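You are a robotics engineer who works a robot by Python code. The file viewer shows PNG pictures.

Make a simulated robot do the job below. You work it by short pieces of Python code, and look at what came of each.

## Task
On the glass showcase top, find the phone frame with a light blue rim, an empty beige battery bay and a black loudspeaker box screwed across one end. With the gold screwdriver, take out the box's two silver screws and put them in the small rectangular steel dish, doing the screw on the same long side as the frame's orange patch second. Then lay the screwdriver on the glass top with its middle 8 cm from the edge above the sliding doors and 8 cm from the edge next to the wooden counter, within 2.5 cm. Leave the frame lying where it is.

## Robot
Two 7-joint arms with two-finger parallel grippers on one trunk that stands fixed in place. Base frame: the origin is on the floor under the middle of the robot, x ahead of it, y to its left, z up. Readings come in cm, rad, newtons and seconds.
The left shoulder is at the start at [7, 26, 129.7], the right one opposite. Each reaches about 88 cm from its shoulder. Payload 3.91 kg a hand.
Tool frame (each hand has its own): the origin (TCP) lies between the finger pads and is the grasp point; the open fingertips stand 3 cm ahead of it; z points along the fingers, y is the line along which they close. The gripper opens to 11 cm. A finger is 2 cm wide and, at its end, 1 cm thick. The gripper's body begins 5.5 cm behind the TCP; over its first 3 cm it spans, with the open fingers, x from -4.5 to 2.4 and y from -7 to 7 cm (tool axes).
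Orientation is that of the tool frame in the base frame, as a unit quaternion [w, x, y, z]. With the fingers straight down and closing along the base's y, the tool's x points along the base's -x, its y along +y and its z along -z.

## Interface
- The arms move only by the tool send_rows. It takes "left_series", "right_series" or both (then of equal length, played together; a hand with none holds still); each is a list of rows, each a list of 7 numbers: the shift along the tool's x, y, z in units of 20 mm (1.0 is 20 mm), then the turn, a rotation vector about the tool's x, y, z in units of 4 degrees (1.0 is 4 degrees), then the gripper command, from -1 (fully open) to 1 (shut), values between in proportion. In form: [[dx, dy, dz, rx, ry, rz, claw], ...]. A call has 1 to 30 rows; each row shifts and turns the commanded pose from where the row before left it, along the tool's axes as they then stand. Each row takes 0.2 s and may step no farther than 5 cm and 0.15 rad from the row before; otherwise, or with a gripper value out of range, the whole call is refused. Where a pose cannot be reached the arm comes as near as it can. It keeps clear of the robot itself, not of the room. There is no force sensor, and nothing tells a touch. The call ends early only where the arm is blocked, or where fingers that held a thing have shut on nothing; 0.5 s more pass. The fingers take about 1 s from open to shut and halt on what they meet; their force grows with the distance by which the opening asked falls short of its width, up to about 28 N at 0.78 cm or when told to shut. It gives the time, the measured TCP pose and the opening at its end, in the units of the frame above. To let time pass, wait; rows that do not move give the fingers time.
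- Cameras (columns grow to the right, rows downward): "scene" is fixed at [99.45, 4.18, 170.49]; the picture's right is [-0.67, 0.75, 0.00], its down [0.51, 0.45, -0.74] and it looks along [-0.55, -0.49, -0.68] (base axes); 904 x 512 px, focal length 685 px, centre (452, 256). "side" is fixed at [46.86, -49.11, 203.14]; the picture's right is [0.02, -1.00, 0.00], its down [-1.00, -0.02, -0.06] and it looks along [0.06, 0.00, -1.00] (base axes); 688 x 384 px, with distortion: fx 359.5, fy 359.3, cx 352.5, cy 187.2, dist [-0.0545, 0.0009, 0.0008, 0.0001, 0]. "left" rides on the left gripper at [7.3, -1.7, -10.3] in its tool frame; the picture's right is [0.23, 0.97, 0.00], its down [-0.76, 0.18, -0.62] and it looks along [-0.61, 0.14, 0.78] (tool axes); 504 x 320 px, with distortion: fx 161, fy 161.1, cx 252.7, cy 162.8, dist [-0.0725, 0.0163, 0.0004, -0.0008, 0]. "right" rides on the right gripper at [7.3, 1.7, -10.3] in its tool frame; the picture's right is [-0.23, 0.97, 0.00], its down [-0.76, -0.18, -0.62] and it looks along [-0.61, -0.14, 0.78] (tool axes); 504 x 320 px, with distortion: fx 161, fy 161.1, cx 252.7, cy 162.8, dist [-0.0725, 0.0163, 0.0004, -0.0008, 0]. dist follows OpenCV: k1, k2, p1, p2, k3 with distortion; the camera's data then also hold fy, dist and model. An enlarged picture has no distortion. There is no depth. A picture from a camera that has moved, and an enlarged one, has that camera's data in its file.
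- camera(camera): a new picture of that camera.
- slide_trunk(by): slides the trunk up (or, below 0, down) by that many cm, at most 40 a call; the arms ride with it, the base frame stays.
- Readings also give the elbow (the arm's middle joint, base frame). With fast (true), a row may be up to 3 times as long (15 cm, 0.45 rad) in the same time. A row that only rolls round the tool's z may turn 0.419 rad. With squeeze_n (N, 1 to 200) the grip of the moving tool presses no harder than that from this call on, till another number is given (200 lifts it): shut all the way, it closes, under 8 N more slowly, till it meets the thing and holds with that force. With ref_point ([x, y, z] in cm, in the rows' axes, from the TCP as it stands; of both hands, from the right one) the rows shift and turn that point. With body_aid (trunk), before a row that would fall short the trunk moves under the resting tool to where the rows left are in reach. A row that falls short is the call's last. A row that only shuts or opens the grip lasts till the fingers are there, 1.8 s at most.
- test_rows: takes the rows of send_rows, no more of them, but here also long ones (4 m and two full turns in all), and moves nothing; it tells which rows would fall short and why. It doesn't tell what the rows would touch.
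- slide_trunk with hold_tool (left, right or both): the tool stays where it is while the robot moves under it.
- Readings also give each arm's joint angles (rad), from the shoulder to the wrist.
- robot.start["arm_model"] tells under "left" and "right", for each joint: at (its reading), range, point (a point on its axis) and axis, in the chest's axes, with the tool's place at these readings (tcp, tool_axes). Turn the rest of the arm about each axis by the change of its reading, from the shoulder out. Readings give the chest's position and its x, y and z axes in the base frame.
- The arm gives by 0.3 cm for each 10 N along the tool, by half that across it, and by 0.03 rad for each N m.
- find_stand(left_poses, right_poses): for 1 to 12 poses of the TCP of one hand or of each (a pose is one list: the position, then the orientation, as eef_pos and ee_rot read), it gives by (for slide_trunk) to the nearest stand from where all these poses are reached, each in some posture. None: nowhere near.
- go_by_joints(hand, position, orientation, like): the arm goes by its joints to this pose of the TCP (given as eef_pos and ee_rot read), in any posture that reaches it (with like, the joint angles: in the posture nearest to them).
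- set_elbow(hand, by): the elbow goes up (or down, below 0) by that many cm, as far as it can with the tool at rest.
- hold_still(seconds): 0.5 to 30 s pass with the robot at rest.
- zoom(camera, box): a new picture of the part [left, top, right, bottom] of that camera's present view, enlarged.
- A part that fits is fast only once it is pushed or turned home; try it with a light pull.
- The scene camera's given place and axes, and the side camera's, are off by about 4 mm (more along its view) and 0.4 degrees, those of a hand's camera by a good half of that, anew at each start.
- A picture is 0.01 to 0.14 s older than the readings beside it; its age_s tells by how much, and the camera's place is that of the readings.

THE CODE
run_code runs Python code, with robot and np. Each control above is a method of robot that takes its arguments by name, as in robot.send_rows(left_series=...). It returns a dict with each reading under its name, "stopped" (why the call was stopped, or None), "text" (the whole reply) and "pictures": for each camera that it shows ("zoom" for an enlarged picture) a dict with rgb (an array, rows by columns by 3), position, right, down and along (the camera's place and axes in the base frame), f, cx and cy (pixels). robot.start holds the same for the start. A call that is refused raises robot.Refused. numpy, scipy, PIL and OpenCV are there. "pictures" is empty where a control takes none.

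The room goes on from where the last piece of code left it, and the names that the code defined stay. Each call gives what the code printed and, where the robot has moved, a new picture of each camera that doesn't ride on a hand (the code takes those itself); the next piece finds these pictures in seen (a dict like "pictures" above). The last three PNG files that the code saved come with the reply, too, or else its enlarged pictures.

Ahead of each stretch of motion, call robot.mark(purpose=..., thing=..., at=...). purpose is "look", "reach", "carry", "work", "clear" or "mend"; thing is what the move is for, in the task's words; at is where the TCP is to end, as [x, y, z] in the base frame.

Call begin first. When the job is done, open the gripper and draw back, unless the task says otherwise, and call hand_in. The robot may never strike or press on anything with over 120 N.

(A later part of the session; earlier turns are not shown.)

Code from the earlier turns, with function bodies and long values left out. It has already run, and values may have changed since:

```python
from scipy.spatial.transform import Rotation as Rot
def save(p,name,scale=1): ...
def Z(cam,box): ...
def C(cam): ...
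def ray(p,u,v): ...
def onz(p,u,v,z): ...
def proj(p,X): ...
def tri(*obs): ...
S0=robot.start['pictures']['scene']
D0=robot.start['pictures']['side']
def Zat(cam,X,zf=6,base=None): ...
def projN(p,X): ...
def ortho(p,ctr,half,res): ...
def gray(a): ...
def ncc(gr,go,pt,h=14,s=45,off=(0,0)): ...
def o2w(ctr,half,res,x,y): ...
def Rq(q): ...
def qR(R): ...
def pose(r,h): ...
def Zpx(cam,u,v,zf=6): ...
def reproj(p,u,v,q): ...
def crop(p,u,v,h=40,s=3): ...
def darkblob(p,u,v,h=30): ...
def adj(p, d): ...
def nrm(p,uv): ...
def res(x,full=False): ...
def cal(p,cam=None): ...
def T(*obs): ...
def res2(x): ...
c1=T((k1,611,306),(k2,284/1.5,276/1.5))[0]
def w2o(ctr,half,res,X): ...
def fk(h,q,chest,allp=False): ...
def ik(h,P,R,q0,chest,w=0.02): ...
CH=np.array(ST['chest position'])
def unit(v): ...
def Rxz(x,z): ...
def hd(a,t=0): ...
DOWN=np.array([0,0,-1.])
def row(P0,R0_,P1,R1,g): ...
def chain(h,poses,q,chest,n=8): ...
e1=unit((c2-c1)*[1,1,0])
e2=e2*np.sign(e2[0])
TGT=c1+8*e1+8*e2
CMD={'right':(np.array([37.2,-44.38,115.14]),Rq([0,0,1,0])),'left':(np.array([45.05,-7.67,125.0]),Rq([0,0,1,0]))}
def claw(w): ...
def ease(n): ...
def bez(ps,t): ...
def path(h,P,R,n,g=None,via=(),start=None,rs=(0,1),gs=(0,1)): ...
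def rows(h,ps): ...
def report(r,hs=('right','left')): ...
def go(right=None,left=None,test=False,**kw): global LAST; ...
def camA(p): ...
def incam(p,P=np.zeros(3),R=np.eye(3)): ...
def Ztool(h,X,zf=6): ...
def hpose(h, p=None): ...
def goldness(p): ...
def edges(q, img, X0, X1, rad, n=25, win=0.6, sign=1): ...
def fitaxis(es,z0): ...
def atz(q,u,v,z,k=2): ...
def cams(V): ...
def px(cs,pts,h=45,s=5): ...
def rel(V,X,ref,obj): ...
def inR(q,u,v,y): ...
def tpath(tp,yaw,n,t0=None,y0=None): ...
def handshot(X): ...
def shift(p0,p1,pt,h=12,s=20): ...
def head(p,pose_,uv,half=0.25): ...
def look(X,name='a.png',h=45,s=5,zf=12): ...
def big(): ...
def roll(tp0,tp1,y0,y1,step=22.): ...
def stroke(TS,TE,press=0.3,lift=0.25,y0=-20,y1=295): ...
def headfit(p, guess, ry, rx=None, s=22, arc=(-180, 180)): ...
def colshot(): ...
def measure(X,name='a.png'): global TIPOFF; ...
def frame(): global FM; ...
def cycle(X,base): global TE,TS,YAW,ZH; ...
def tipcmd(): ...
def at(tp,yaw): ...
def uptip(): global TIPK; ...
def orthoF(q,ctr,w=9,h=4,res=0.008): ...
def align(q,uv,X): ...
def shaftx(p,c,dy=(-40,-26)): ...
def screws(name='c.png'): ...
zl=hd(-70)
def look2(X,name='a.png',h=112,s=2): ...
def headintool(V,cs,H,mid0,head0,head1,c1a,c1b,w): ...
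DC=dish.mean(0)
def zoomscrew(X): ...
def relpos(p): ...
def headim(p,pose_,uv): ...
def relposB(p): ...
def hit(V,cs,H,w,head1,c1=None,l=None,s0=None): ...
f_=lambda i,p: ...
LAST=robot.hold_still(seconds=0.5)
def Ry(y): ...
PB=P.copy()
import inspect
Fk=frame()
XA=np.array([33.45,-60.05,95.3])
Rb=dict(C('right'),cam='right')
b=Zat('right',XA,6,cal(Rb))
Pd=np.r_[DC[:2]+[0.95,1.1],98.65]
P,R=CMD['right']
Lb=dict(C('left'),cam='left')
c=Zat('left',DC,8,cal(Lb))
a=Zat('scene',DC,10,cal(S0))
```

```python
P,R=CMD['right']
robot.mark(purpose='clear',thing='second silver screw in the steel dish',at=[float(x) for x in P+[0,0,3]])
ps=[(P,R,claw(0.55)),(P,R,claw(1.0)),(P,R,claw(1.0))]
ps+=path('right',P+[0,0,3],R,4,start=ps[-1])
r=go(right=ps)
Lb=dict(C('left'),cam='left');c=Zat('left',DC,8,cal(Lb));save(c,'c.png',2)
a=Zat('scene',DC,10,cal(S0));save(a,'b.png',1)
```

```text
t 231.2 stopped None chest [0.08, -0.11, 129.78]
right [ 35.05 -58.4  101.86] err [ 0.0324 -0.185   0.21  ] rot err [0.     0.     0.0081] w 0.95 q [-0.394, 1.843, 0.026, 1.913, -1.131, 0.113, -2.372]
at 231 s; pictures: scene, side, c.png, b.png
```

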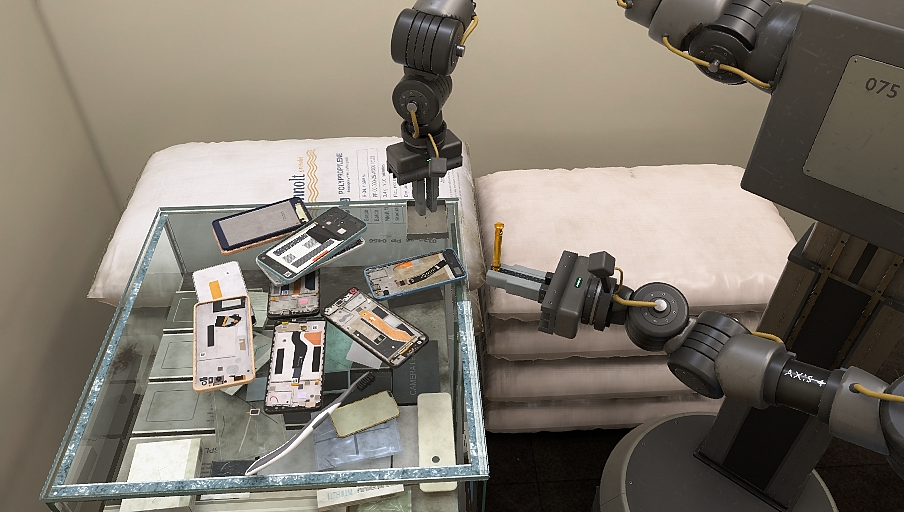

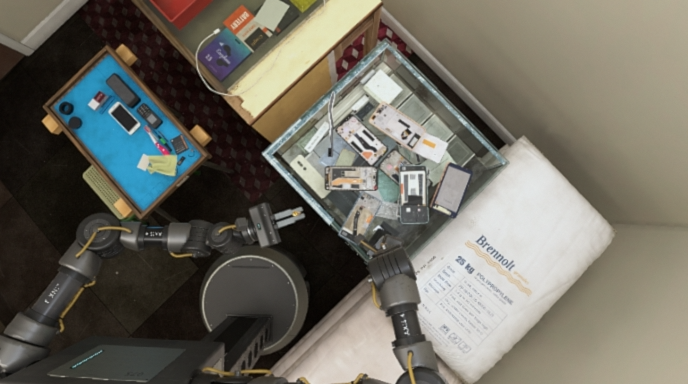

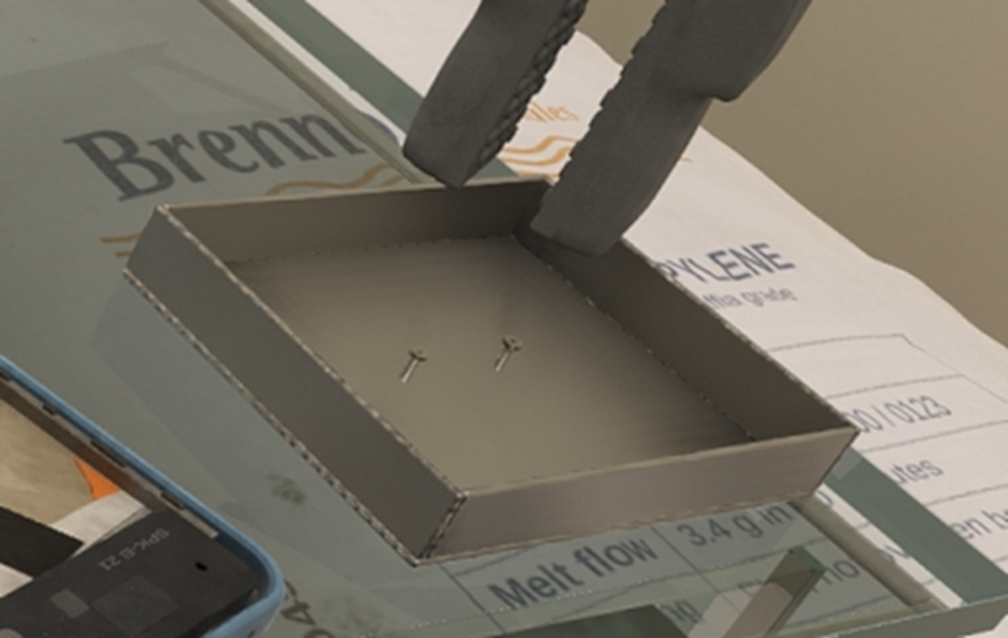

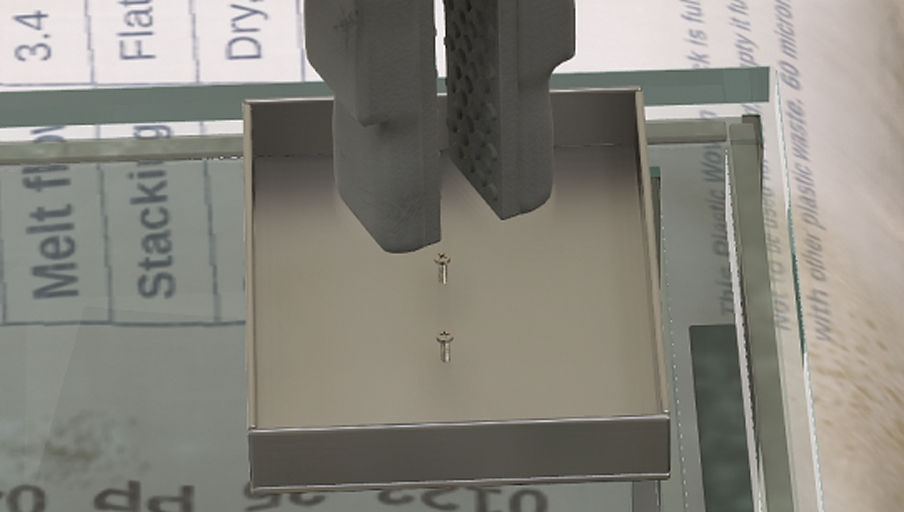

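```python
print(TGT,c1,e1,e2,CMD['left'],CH)
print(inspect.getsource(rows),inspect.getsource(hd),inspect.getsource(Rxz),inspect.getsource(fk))
q=np.array(LAST['right_joint angles']);ql=np.array(LAST['left_joint angles']);print(ql)
print([ (j['range']) for j in robot.start['arm_model']['right']['joints']] if 'joints' in robot.start['arm_model']['right'] else robot.start['arm_model']['right'])
a=Zat('side',np.r_[TGT[:2],95],3.5,cal(D0));
import cv2
im=a['rgb'].copy();u,v=proj(cal(a),np.r_[TGT[:2],95]);cv2.circle(im,(int(u),int(v)),5,(255,0,0),1)
u,v=proj(cal(a),np.r_[c1[:2],95]);cv2.circle(im,(int(u),int(v)),5,(255,0,0),1)
save(im,'a.png',2)
b=Zat('scene',np.r_[TGT[:2],95]+[-8,-8,0],2,cal(S0));im=b['rgb'].copy();u,v=proj(cal(b),np.r_[TGT[:2],95]);cv2.circle(im,(int(u),int(v)),5,(255,0,0),1)
u,v=proj(cal(b),np.r_[c1[:2],95]);cv2.circle(im,(int(u),int(v)),5,(255,0,0),1)
save(im,'b.png',1)
save(C('left'),'c.png',2)
```

```text
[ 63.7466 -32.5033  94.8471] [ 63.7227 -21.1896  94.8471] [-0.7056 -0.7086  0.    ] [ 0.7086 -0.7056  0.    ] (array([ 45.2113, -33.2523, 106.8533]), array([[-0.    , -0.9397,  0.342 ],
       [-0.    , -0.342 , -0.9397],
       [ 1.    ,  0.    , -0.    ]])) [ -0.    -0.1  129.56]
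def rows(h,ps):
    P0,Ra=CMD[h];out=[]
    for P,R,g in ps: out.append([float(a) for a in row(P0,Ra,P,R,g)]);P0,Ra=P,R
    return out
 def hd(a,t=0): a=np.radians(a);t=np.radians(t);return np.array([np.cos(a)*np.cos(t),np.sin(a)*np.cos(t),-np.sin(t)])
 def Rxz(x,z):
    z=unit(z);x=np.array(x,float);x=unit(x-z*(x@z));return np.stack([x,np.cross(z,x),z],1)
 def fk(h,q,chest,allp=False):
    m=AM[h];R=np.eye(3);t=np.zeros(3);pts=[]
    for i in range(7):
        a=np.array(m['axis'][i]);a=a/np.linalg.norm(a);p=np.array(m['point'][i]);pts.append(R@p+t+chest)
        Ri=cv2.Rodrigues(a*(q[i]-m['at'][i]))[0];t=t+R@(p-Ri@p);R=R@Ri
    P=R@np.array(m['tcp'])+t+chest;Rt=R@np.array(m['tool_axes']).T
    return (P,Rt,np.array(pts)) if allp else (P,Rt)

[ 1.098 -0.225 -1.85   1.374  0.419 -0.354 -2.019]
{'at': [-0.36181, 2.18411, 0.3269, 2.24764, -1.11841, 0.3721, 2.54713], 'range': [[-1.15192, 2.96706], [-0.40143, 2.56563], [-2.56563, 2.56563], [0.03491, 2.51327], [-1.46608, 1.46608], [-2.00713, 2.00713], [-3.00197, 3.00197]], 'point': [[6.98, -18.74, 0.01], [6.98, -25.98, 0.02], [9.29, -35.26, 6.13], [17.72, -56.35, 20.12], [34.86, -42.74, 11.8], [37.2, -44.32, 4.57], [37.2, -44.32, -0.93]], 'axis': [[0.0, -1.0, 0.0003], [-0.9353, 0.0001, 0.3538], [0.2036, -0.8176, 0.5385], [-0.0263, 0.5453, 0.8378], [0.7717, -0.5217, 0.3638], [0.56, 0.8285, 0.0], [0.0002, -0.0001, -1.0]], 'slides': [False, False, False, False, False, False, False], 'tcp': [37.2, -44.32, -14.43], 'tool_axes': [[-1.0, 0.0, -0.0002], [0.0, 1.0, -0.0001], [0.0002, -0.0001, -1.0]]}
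at 231 s; pictures: a.png, b.png, c.png
```

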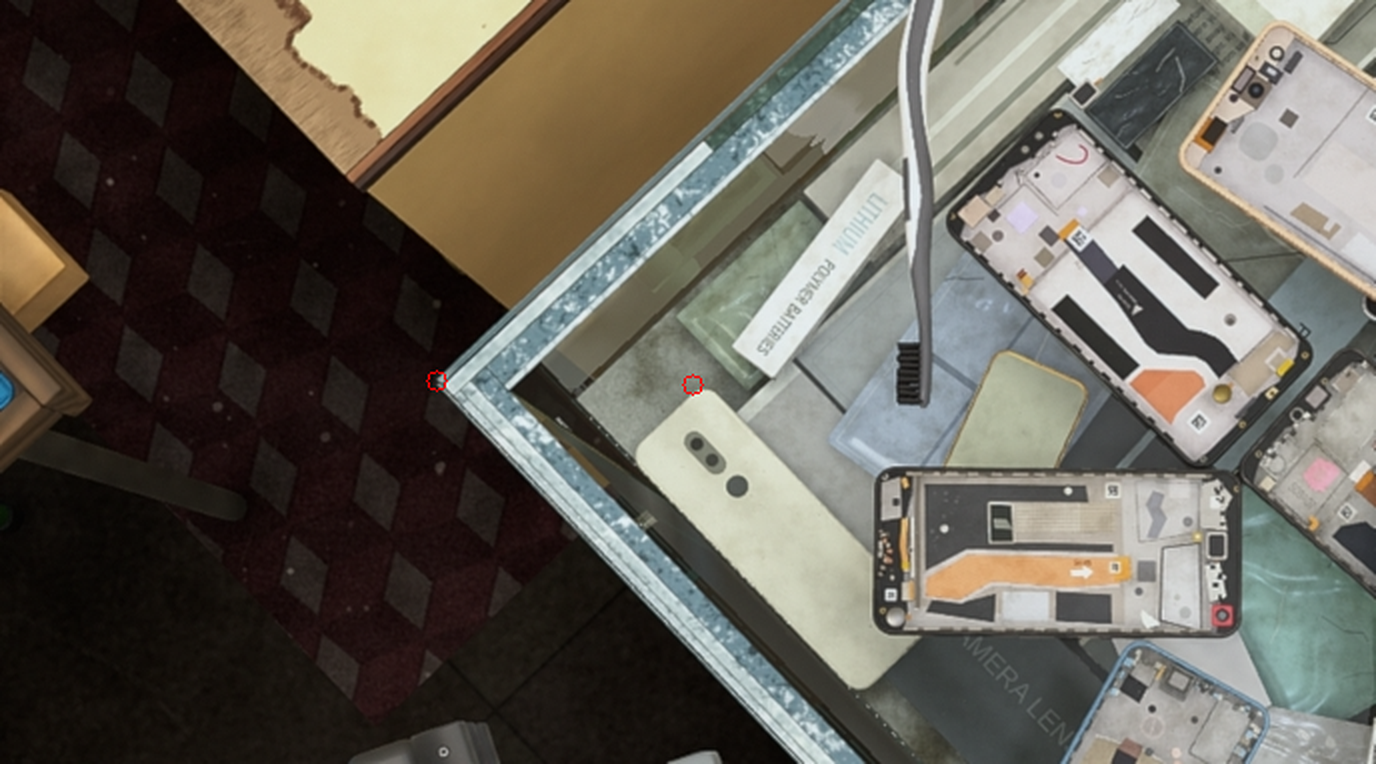

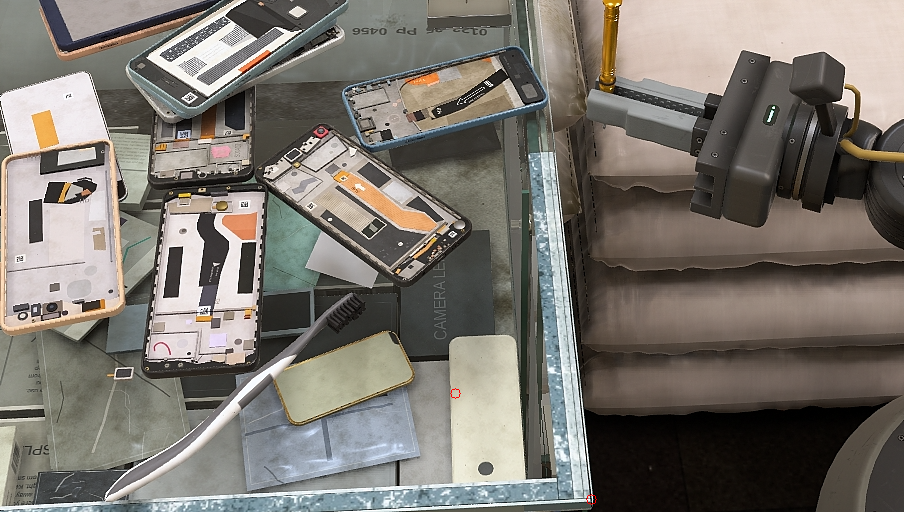

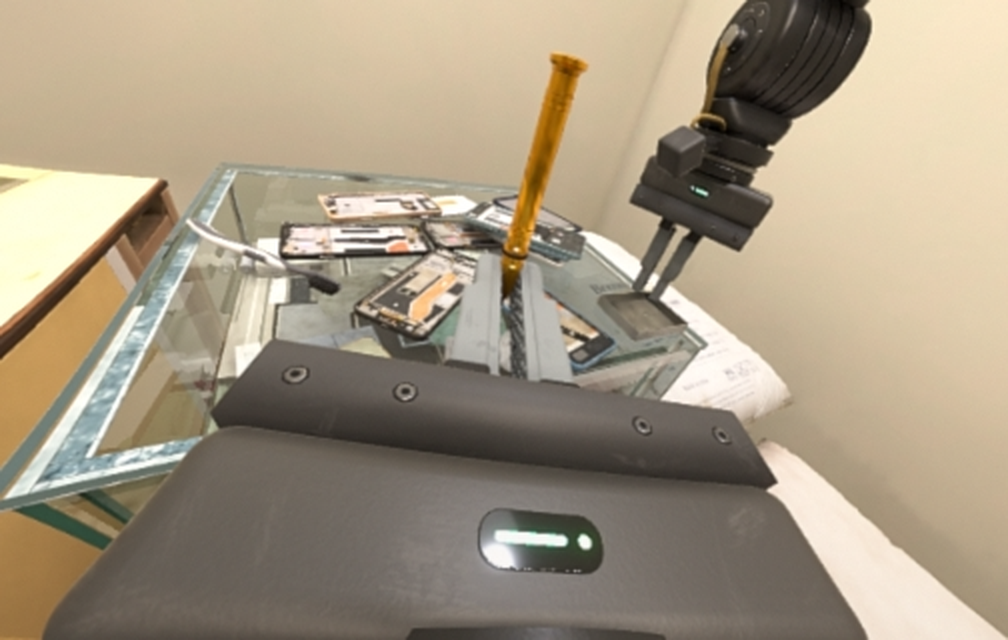

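```python
def Rgrip(u,th):
    # right tool frame with x leaning th deg above the screwdriver's cap->tip direction u
    y=unit(np.cross(DOWN,u));R0=Rxz(u,np.cross(u,y))
    return R0@Rot.from_rotvec([0,np.radians(th),0]).as_matrix()
print(Rgrip(hd(20,25),25),Ry(200))
PL,RL=CMD['left'];GL=PL+RL@[0,0,2.0]
def trial(th,head,tilt=25,zA=2.7):
    uh=hd(20,tilt);Rr=Rgrip(uh,th);G=GL-5.7*uh;Pr=G-Rr@[0,0,zA]
    ut=hd(head);Rt=Rgrip(ut,th);Gt=np.r_[TGT[:2],95.55]-3.0*ut;Pt=Gt-Rt@[0,0,zA]
    ps=[(Pr-Rr@[0,0,5],Rr,0),(Pr,Rr,0),(Pt+[0,0,5],Rt,0),(Pt,Rt,0)]
    return robot.test_rows(right_series=rows('right',ps))['text']
for th in (0,10,15,20,25):
    for head in (20,0):
        print(th,head,trial(th,head)[:420])
```

```text
[[ 0.9397  0.342  -0.    ]
 [ 0.342  -0.9397  0.    ]
 [-0.     -0.     -1.    ]] [[ 0.9397  0.342   0.    ]
 [ 0.342  -0.9397  0.    ]
 [ 0.      0.     -1.    ]]
0 20 right hand would fall short: row 1, 3, 4 (row 1: joint 2, 5 at its end (1 is at the shoulder); short by 0.9 cm and 0.035 rad; another posture of the arm reaches the last pose; with body_aid the robot looks for a place from which the rows are in reach)
0 0 right hand would fall short: row 1, 3, 4 (row 1: joint 2, 5 at its end (1 is at the shoulder); short by 0.9 cm and 0.035 rad; another posture of the arm reaches the last pose; with body_aid the robot looks for a place from which the rows are in reach)
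10 20 right hand would fall short: row 4 (row 4: joint 1, 2 at its end (1 is at the shoulder); short by 3.5 cm and 0.0 rad; another posture of the arm reaches the last pose; with body_aid the robot looks for a place from which the rows are in reach)
10 0 right hand would fall short: row 3, 4 (row 3: joint 1, 2 at its end (1 is at the shoulder); short by 0.7 cm and 0.017 rad; another posture of the arm reaches the last pose; with body_aid the robot looks for a place from which the rows are in reach)
15 20 right hand would fall short: row 4 (row 4: joint 1, 2 at its end (1 is at the shoulder); short by 1.0 cm and 0.0 rad; another posture of the arm reaches the last pose; with body_aid the robot looks for a place from which the rows are in reach)
15 0 right hand would fall short: row 4 (row 4: joint 1, 2 at its end (1 is at the shoulder); short by 3.3 cm and 0.0 rad; another posture of the arm reaches the last pose; with body_aid the robot looks for a place from which the rows are in reach)
20 20 every row is in reach
20 0 right hand would fall short: row 4 (row 4: joint 1, 2 at its end (1 is at the shoulder); short by 1.9 cm and 0.0 rad; another posture of the arm reaches the last pose; with body_aid the robot looks for a place from which the rows are in reach)
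25 20 every row is in reach
25 0 right hand would fall short: row 4 (row 4: joint 1, 2 at its end (1 is at the shoulder); short by 1.1 cm and 0.0 rad; another posture of the arm reaches the last pose; with body_aid the robot looks for a place from which the rows are in reach)
at 231 s; pictures: scene, side
```

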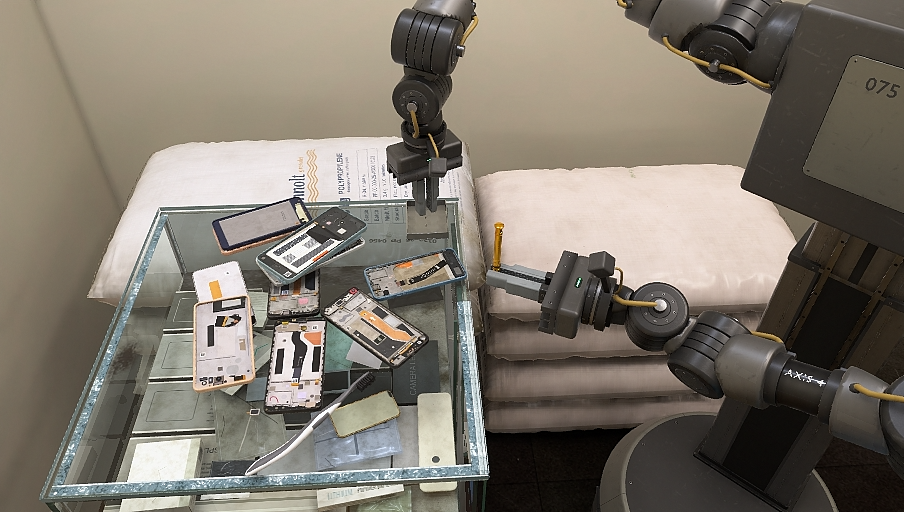

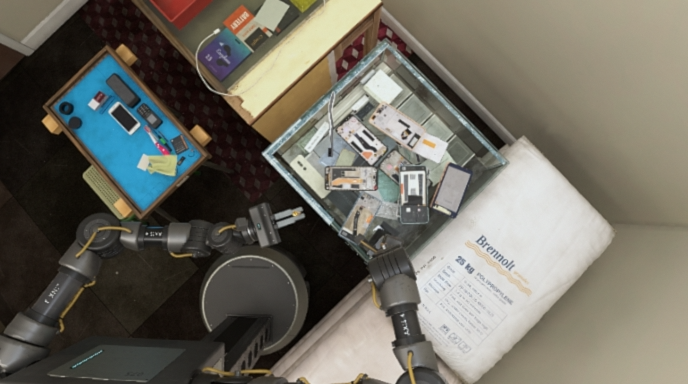

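```python
for th in (10,13,15,18):
    for head in (45,60):
        print(th,head,trial(th,head)[:160])
for tilt in (15,20,25):
    uh=hd(20,tilt);Rl=Rxz(-uh,zl)
    print(tilt,robot.test_rows(left_series=rows('left',path('left',PL,Rl,12)))['text'][:200])
    chain('left',[('roll',PL,Rl)],ql,CH)
# screwdriver in left tool frame
Lb=dict(C('left'),cam='left');l=Ztool('left',[3,0,2],2.2);s=Zat('scene',GL+[0,0,2.7],5,cal(S0))
save(l,'a.png',2);save(s,'b.png',1)
PLm,RLm=hpose('left');print(PLm,RLm)
for x in (-2.9,1.7,8.4): print(x,proj(incam(l),[x,0,2.0])*2,proj(cal(s),PLm+RLm@[x,0,2.0]))
```

```text
10 45 right hand would fall short: row 4 (row 4: joint 1, 2 at its end (1 is at the shoulder); short by 3.5 cm and 0.0 rad; another posture of the arm reaches the las
10 60 right hand would fall short: row 4 (row 4: joint 1, 2 at its end (1 is at the shoulder); short by 4.9 cm and 0.0 rad; another posture of the arm reaches the las
13 45 right hand would fall short: row 4 (row 4: joint 1, 2 at its end (1 is at the shoulder); short by 1.9 cm and 0.0 rad; another posture of the arm reaches the las
13 60 right hand would fall short: row 4 (row 4: joint 1, 2 at its end (1 is at the shoulder); short by 3.2 cm and 0.0 rad; another posture of the arm reaches the las
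15 45 right hand would fall short: row 4 (row 4: joint 1, 2 at its end (1 is at the shoulder); short by 1.1 cm and 0.0 rad; another posture of the arm reaches the las
15 60 right hand would fall short: row 4 (row 4: joint 1, 2 at its end (1 is at the shoulder); short by 2.4 cm and 0.0 rad; another posture of the arm reaches the las
18 45 every row is in reach
18 60 right hand would fall short: row 4 (row 4: joint 1, 2 at its end (1 is at the shoulder); short by 1.4 cm and 0.0 rad; another posture of the arm reaches the las
15 every row is in reach
left roll [ 1.37 -0.35 -2.27  1.34  0.68 -0.52 -2.94] 0.0 0.0 [ 41.  11. 121.]
20 every row is in reach
left roll [ 1.36 -0.33 -2.24  1.35  0.66 -0.5  -2.88] 0.0 0.0 [ 41.  11. 120.]
25 every row is in reach
left roll [ 1.34 -0.32 -2.21  1.35  0.65 -0.49 -2.82] 0.0 0.0 [ 41.  12. 120.]
[ 45.2407 -33.283  106.9288] [[-0.     -0.9391  0.3437]
 [-0.0042 -0.3437 -0.9391]
 [ 1.     -0.0015 -0.0039]]
-2.9 [436.6624 562.9226] [440.7845 405.2996]
1.7 [481.9876 395.3529] [448.2835 281.9957]
8.4 [596.0247 -26.2488] [460.1814  86.3637]
at 231 s; pictures: scene, side, a.png, b.png
```

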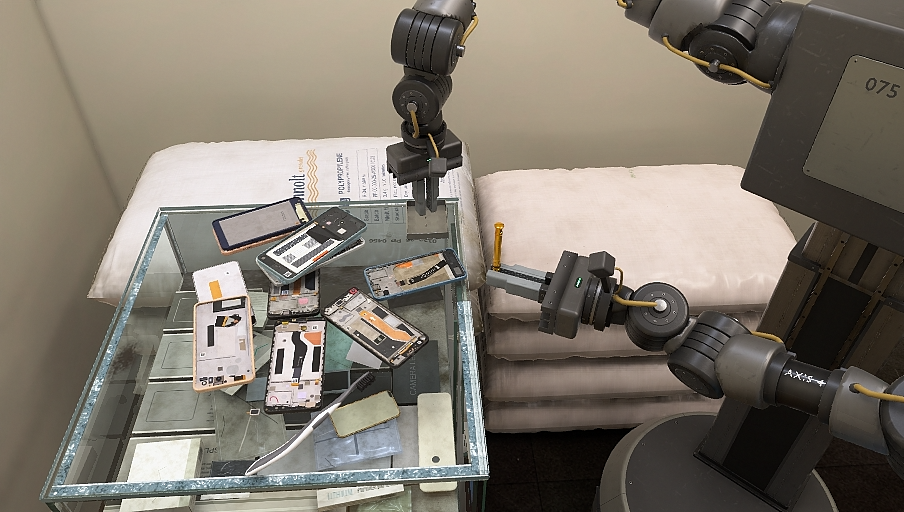

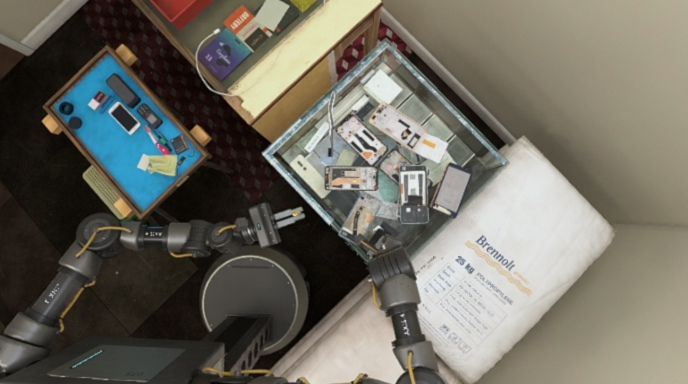

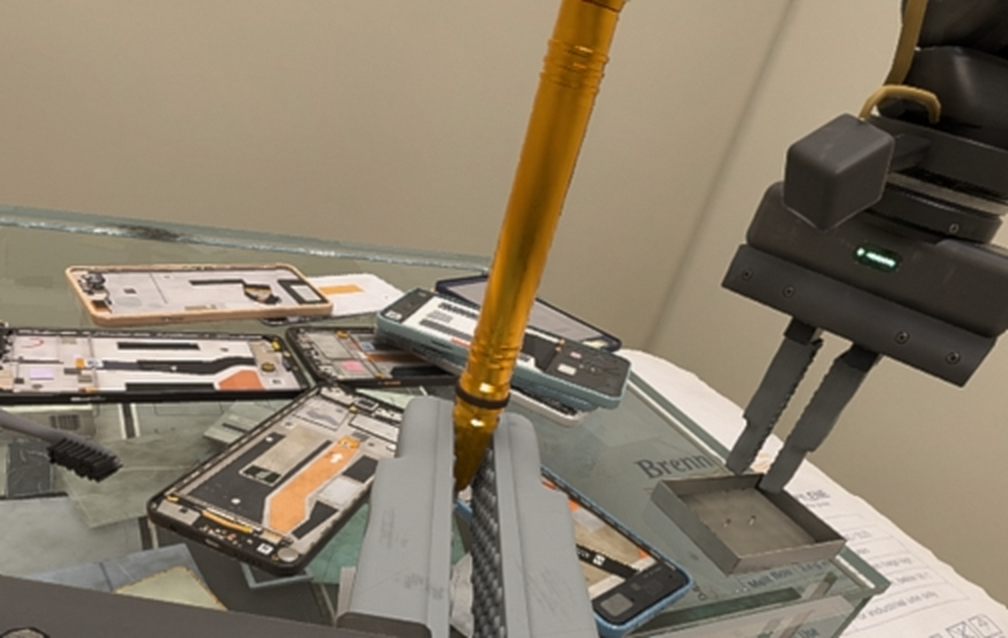

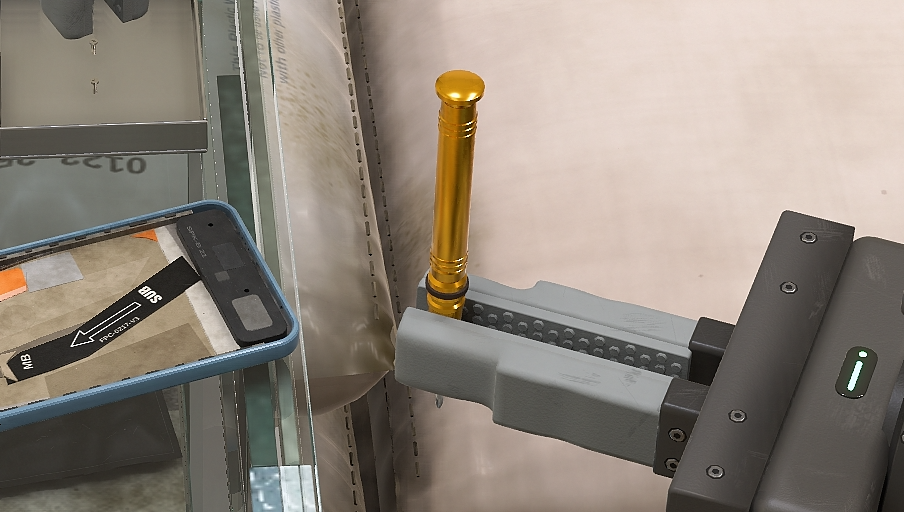

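```python
TH=21;ZA=2.65
uh=hd(20,TH);Rl=Rxz(-uh,zl);Rr=Rgrip(uh,TH)
for GH in ([50,-38,107],[53,-38,107],[52,-40,107]):
    GH=np.array(GH,float);PLh=GH-2.0*zl;G=GH-5.5*uh;Pr=G-Rr@[0,0,ZA]
    ut=hd(32);Rt=Rgrip(ut,TH);Pt=np.r_[TGT[:2],95.7]-2.75*ut-Rt@[0,0,ZA]
    P,R=CMD['right']
    pr=path('right',Pr+[0,0,2.5],Rr,16,g=claw(3.0),via=[P+[0,0,14],Pr+[0,0,7]],rs=(0.05,0.85),gs=(0.1,0.6))
    pl=path('left',PLh,Rl,13)
    print(GH);go(right=pr,left=pl,test=True)
    chain('left',[('roll',PLh,Rl)],ql,CH)
    chain('right',[('pre',Pr+[0,0,2.5],Rr),('grip',Pr,Rr),('over',Pt+[0,0,5],Rt),('lay',Pt,Rt)],q,CH)
print(np.array([p[0] for p in pr]))
```

```text
[ 50. -38. 107.]
TEST: every row is in reach
left roll [ 1.33 -0.4  -2.21  1.09  0.57 -0.36 -2.73] 0.0 0.0 [ 39.   9. 120.]
right pre [-0.66  2.35  0.55  2.05 -1.05  0.4  -0.88] 0.0 0.0 [ 26. -52. 150.]
right grip [-0.72  2.34  0.54  2.05 -1.02  0.34 -0.87] 0.0 0.0 [ 27. -52. 148.]
right over [-1.12  2.43  0.65  1.69 -0.58  0.13 -1.16] 0.0 0.0 [ 35. -49. 140.]
right lay [-1.15  2.55  0.41  1.66 -0.31  0.11 -1.08] 0.0 0.0 [ 37. -46. 140.]
[ 53. -38. 107.]
TEST: every row is in reach
left roll [ 1.3  -0.4  -2.17  0.97  0.53 -0.24 -2.72] 0.0 0.0 [ 39.   9. 119.]
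right pre [-0.73  2.39  0.58  1.93 -1.05  0.43 -0.93] 0.0 0.0 [ 28. -51. 149.]
right grip [-0.78  2.38  0.57  1.94 -1.02  0.37 -0.92] 0.0 0.0 [ 29. -51. 148.]
right over [-1.12  2.42  0.67  1.69 -0.6   0.13 -1.16] 0.0 0.0 [ 35. -50. 140.]
right lay [-1.15  2.55  0.41  1.66 -0.31  0.11 -1.08] 0.0 0.0 [ 37. -46. 140.]
[ 52. -40. 107.]
TEST: every row is in reach
left roll [ 1.15 -0.4  -1.89  0.94  0.37 -0.14 -3.  ] 0.01 0.01 [ 37.   8. 115.]
right pre [-0.69  2.35  0.54  1.94 -1.07  0.42 -0.98] 0.0 0.0 [ 27. -52. 149.]
right grip [-0.75  2.34  0.54  1.95 -1.04  0.37 -0.97] 0.0 0.0 [ 28. -52. 148.]
right over [-1.12  2.42  0.67  1.69 -0.6   0.13 -1.16] 0.0 0.0 [ 35. -50. 140.]
right lay [-1.15  2.55  0.41  1.66 -0.31  0.11 -1.08] 0.0 0.0 [ 37. -46. 140.]
[[ 35.0209 -58.2105 102.0505]
 [ 35.0691 -58.1453 103.2008]
 [ 35.262  -57.8841 104.9563]
 [ 35.7234 -57.2594 107.1023]
 [ 36.5517 -56.138  109.3883]
 [ 37.7773 -54.4789 111.5661]
 [ 39.34   -52.3633 113.4259]
 [ 41.0963 -49.9856 114.823 ]
 [ 42.8525 -47.6079 115.692 ]
 [ 44.4153 -45.4923 116.048 ]
 [ 45.6408 -43.8332 115.9751]
 [ 46.4691 -42.7117 115.6062]
 [ 46.9305 -42.0871 115.0973]
 [ 47.1235 -41.8259 114.6022]
 [ 47.1716 -41.7607 114.2487]
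 [ 47.175  -41.7562 114.121 ]]
at 231 s; pictures: scene, side
```

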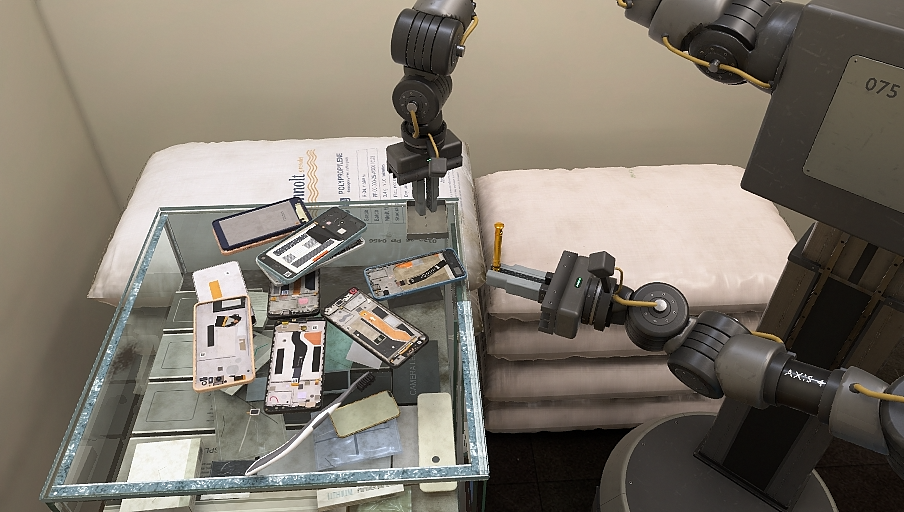

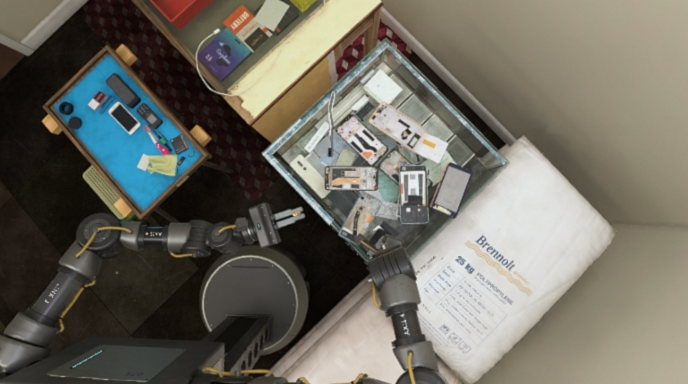

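```python
GH=np.array([53,-38,107.]);PLh=GH-2.0*zl;G=GH-5.5*uh;Pr=G-Rr@[0,0,ZA]
P,R=CMD['right']
pr=path('right',Pr+[0,0,2.0],Rr,17,g=claw(3.0),via=[P+[0,0,13],Pr+[0,0,6.5]],rs=(0.05,0.85),gs=(0.1,0.6))
pl=path('left',PLh,Rl,14)
for h,ps in (('right',pr),('left',pl)):
    a=np.array(rows(h,ps));print(h,np.linalg.norm(a[:,:3],axis=1).max()*2,np.linalg.norm(a[:,3:6],axis=1).max()*4)
d=[min(np.linalg.norm(a[0]+a[1]@[0,0,3]-(b[0]+b[1]@[x,0,2])) for x in np.linspace(-3,8.4,20)) for a,b in zip(pr,pl+[pl[-1]]*3)];print(np.round(d,1))
robot.mark(purpose='reach',thing='gold screwdriver',at=[float(x) for x in Pr])
r=go(right=pr,left=pl,squeeze_n=200)
PLm,RLm=hpose('left');PRm,RRm=hpose('right')
rz=Ztool('right',[0,0,4.6],3);lz=Ztool('left',[5,0,2],2);s=Zat('scene',G,6,cal(S0))
def draw(p,cam,pts,name,sc):
    im=cv2.resize(p['rgb'],None,fx=sc,fy=sc,interpolation=cv2.INTER_CUBIC)
    for X in pts:
        u,v=proj(cam,X)*sc;cv2.drawMarker(im,(int(round(u)),int(round(v))),(0,255,255),cv2.MARKER_CROSS,12,1)
    save(im,name,1)
pts=[PLm+RLm@[x,0,2.0] for x in (-2.9,1.7,5.5,8.4)]+[PRm+RRm@[0,0,3]]
draw(rz,cal(rz),pts,'a.png',2);draw(lz,cal(lz),pts,'b.png',2);draw(s,cal(s),pts,'c.png',1)
```

```text
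right 3.324719449846492 5.766772466456375
left 0.8526077425738396 7.676972221492853
[26.  25.9 25.6 24.8 23.  20.1 16.4 12.5  8.7  5.6  3.4  2.6  2.5  2.3  1.9  1.7  1.5]
t 234.9 stopped None chest [-0.01, -0.04, 129.58]
right [ 48.24 -39.93 113.74] err [ 0.065  -0.1738  0.119 ] rot err [ 0.0023 -0.0016  0.0026] w 3.09 q [-0.719, 2.398, 0.541, 1.932, -1.016, 0.424, -0.932]
left [ 52.38 -36.18 106.96] err [ 0.064  -0.0594 -0.04  ] rot err [ 0.0071 -0.0014 -0.0005] w 0.65 q [1.316, -0.41, -2.199, 0.965, 0.539, -0.255, -2.688]
at 235 s; pictures: scene, side, a.png, b.png, c.png
```

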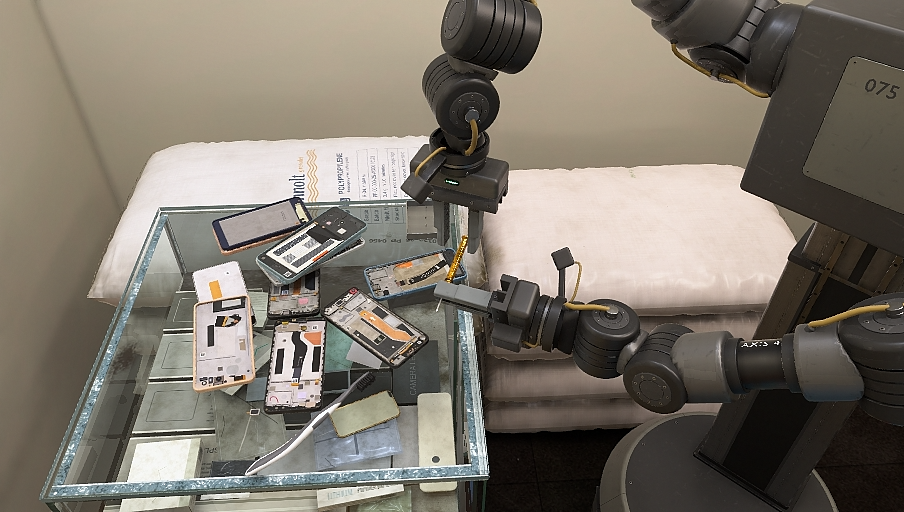

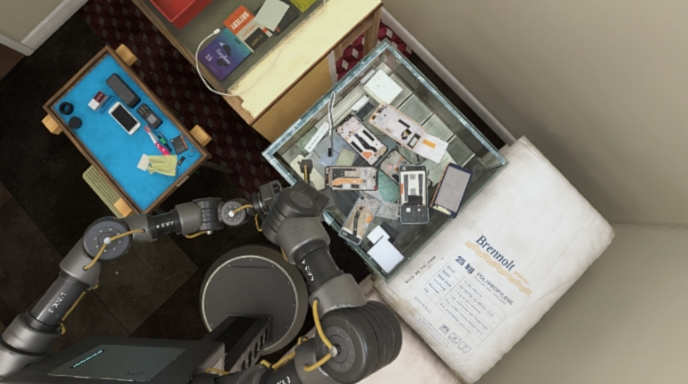

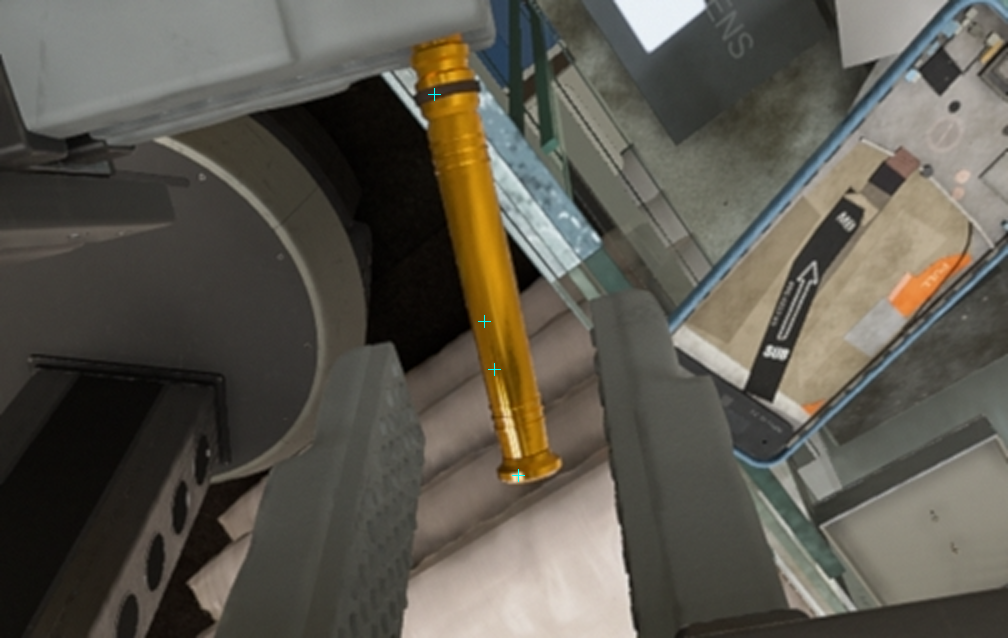

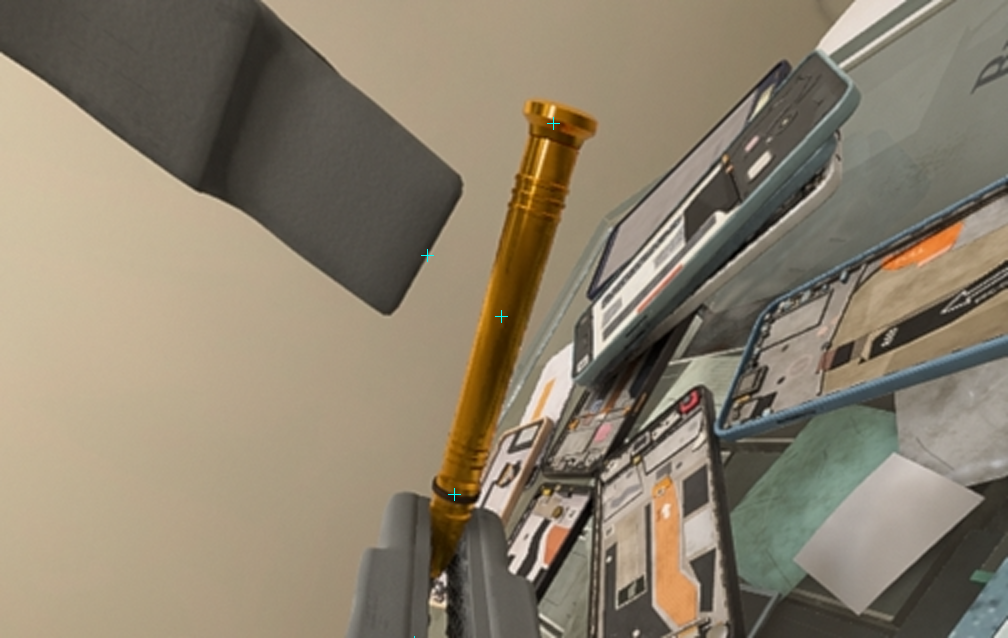

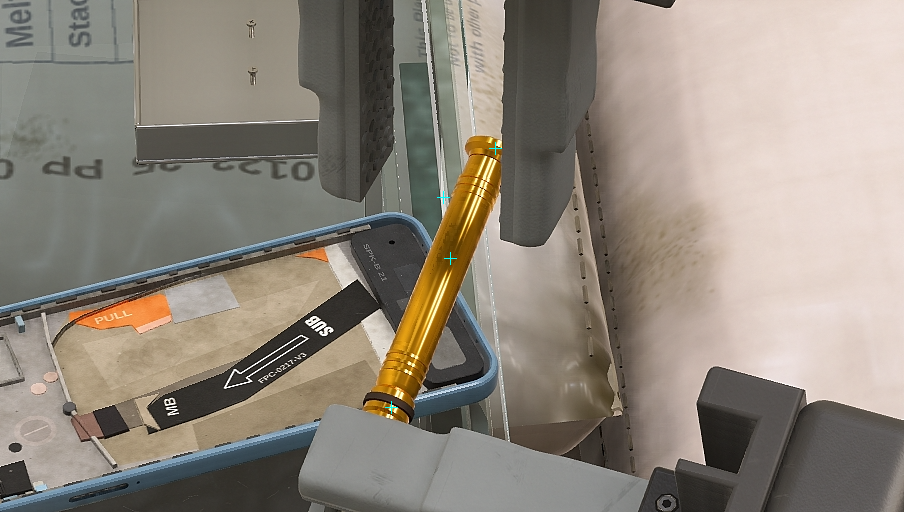

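```python
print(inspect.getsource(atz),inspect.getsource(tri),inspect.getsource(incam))
def ray(c,u,v):
    d=np.array(c['along'])+np.array(c['right'])*(u-c['cx'])/c['f']+np.array(c['down'])*(v-c['cy'])/c['f'];return np.array(c['position']),unit(d)
def hitp(c,u,v,P0,n):
    o,d=ray(c,u,v);return o+d*((P0-o)@n)/(d@n)
def gold(p):
    h=cv2.cvtColor(p['rgb'],cv2.COLOR_RGB2HSV);return (h[...,0]>10)&(h[...,0]<30)&(h[...,1]>150)
ic=incam(rz);m=gold(rz)
Gt=RRm.T@(PLm+RLm@[5.5,0,2]-PRm);ut_=RRm.T@(-RLm[:,0]);nt=np.cross(ut_,[0,1,0]);print(Gt,ut_)
for v in range(60,230,20):
    us=np.where(m[v,190:295])[0]+190;uc=(us.min()+us.max())/2
    print(v,us.min(),us.max(),hitp(ic,uc,v,Gt,nt))
cl=cal(lz)
# near finger's tip corners in the left picture
yn=-np.sign(RRm[:,1]@zl)
for uv in ((463,184),(390,316)):
    for yy in (1.55,2.3):
        print(uv,yy,RRm.T@(hitp(cl,uv[0]/2,uv[1]/2,PRm+RRm@[0,yn*yy,0],RRm[:,1])-PRm))
m=gold(lz)
for v in range(70,240,30):
    us=np.where(m[v,205:305])[0]+205;uc=(us.min()+us.max())/2
    print(v,us.min(),us.max(),RRm.T@(hitp(cl,uc,v,PRm+RRm@[0,0.1,0],RRm[:,1])-PRm))
```

```text
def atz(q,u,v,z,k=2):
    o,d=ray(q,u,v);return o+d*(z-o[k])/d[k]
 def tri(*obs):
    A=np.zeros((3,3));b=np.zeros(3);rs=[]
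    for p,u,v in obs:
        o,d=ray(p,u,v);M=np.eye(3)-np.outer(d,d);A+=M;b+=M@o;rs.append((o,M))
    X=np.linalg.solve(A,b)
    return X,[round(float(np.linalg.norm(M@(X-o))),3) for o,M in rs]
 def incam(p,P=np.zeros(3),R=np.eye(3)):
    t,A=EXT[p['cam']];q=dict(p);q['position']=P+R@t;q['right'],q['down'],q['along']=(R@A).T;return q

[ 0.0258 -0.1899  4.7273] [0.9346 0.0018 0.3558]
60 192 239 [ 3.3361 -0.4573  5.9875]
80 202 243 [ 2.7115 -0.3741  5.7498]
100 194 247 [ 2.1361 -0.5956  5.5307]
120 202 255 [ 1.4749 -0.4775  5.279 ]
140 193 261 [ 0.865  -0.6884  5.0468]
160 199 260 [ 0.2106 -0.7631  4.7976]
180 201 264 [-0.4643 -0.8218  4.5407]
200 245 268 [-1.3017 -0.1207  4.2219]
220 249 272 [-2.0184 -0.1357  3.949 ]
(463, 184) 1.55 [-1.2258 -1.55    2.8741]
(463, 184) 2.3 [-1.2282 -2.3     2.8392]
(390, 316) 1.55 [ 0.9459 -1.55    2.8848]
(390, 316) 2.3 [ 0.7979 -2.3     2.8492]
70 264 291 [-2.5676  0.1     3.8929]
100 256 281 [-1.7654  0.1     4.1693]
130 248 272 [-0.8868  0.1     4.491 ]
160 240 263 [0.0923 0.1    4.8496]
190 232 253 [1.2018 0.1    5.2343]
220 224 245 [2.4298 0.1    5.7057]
at 235 s; pictures: none, as the robot has not moved
```

```python
P,R=CMD['right']
Pg=P+R@[0,-0.1,2.22]
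ps=path('right',Pg,R,5,g=claw(2.0))
ps+=[(Pg,R,claw(1.3)),(Pg,R,1.0)]
r=go(right=ps,squeeze_n=200)
PLm,RLm=hpose('left');PRm,RRm=hpose('right')
rz=Ztool('right',[0,0,3],3);lz=Ztool('left',[5,0,2],2);s=Zat('scene',G,6,cal(S0))
save(rz,'a.png',2);save(lz,'b.png',2);save(s,'c.png',1)
```

```text
t 237.1 stopped None chest [-0.02, -0.04, 129.58]
right [ 48.09 -39.81 111.5 ] err [-0.0508 -0.1478  0.099 ] rot err [0.0039 0.0007 0.0026] w 0.83 q [-0.766, 2.393, 0.536, 1.939, -0.984, 0.379, -0.92]
at 237 s; pictures: scene, side, a.png, b.png, c.png
```

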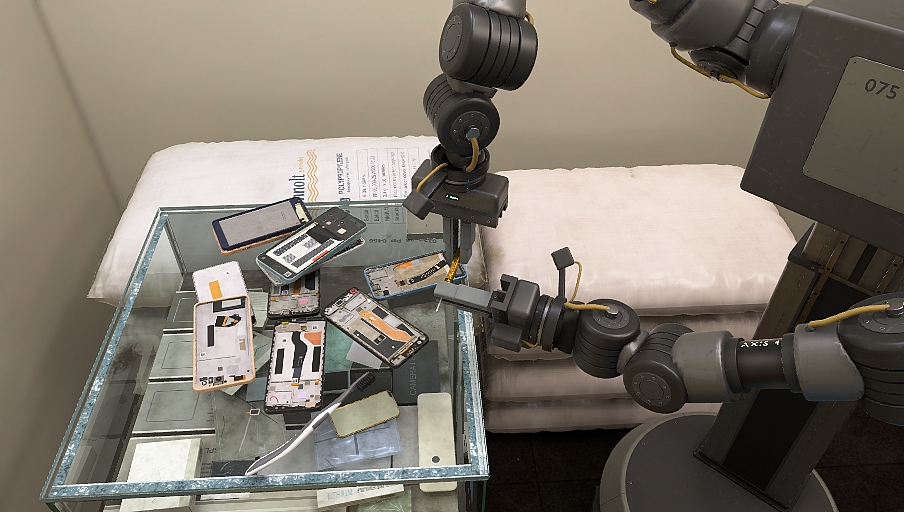

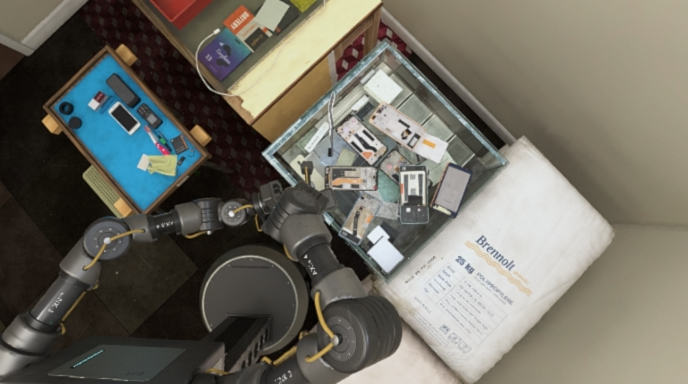

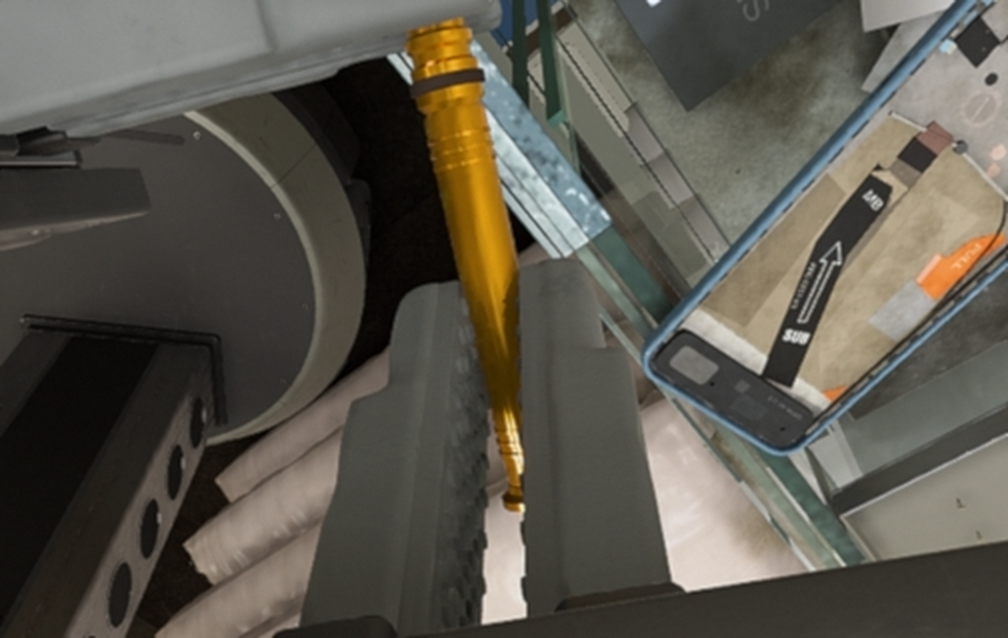

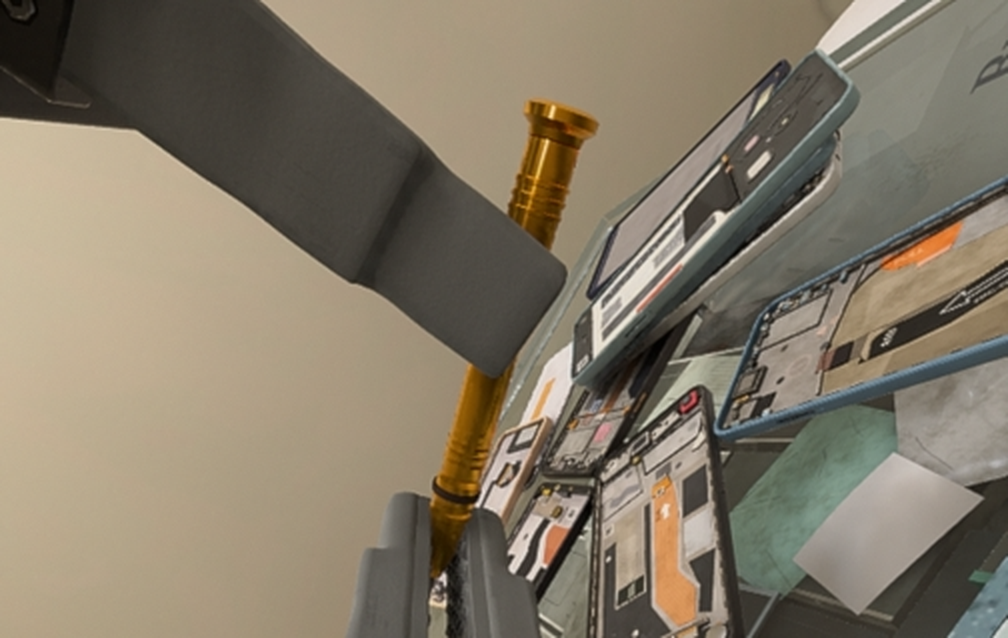

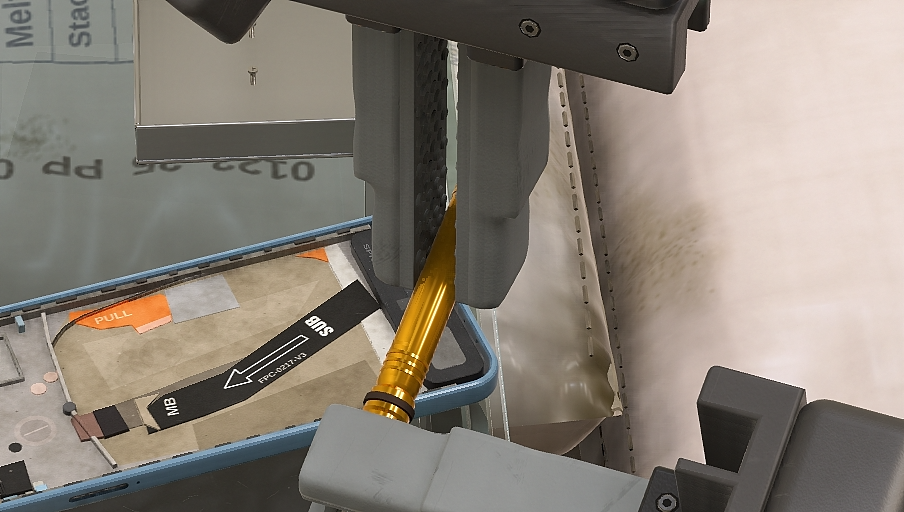

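```python
P,R=CMD['left'];Pe=P-20*zl+[-2,0,1.0]
robot.mark(purpose='clear',thing='gold screwdriver',at=[float(x) for x in Pe])
ps=[(P,R,claw(3.0))]
ps+=path('left',Pe,R,9,g=claw(7),via=[P-9*zl],start=ps[-1],gs=(0.3,0.9))
r=go(left=ps)
print(r['right_grip_width'])
PRm,RRm=hpose('right')
rz=Ztool('right',[3.5,0,4],1.8);Lb=dict(C('left'),cam='left');lz=Zat('left',PRm+RRm@[2.5,0,3.6],5,cal(Lb));s=Zat('scene',PRm+RRm@[2.5,0,3.6],6,cal(S0))
save(rz,'a.png',2);save(lz,'b.png',2);save(s,'c.png',1)
```

```text
TEST: left hand would fall short: row 10 (row 10: joint 3, 7 at its end (1 is at the shoulder); short by 0.8 cm and 0.035 rad; another posture of the arm reaches the last pose; with body_aid the robot looks for a place from which the rows are in reach)
Traceback (most recent call last):
  File "code117", line 6, in <module>
    print(r['right_grip_width'])
          ~^^^^^^^^^^^^^^^^^^^^
TypeError: 'NoneType' object is not subscriptable
at 237 s; pictures: scene, side
```

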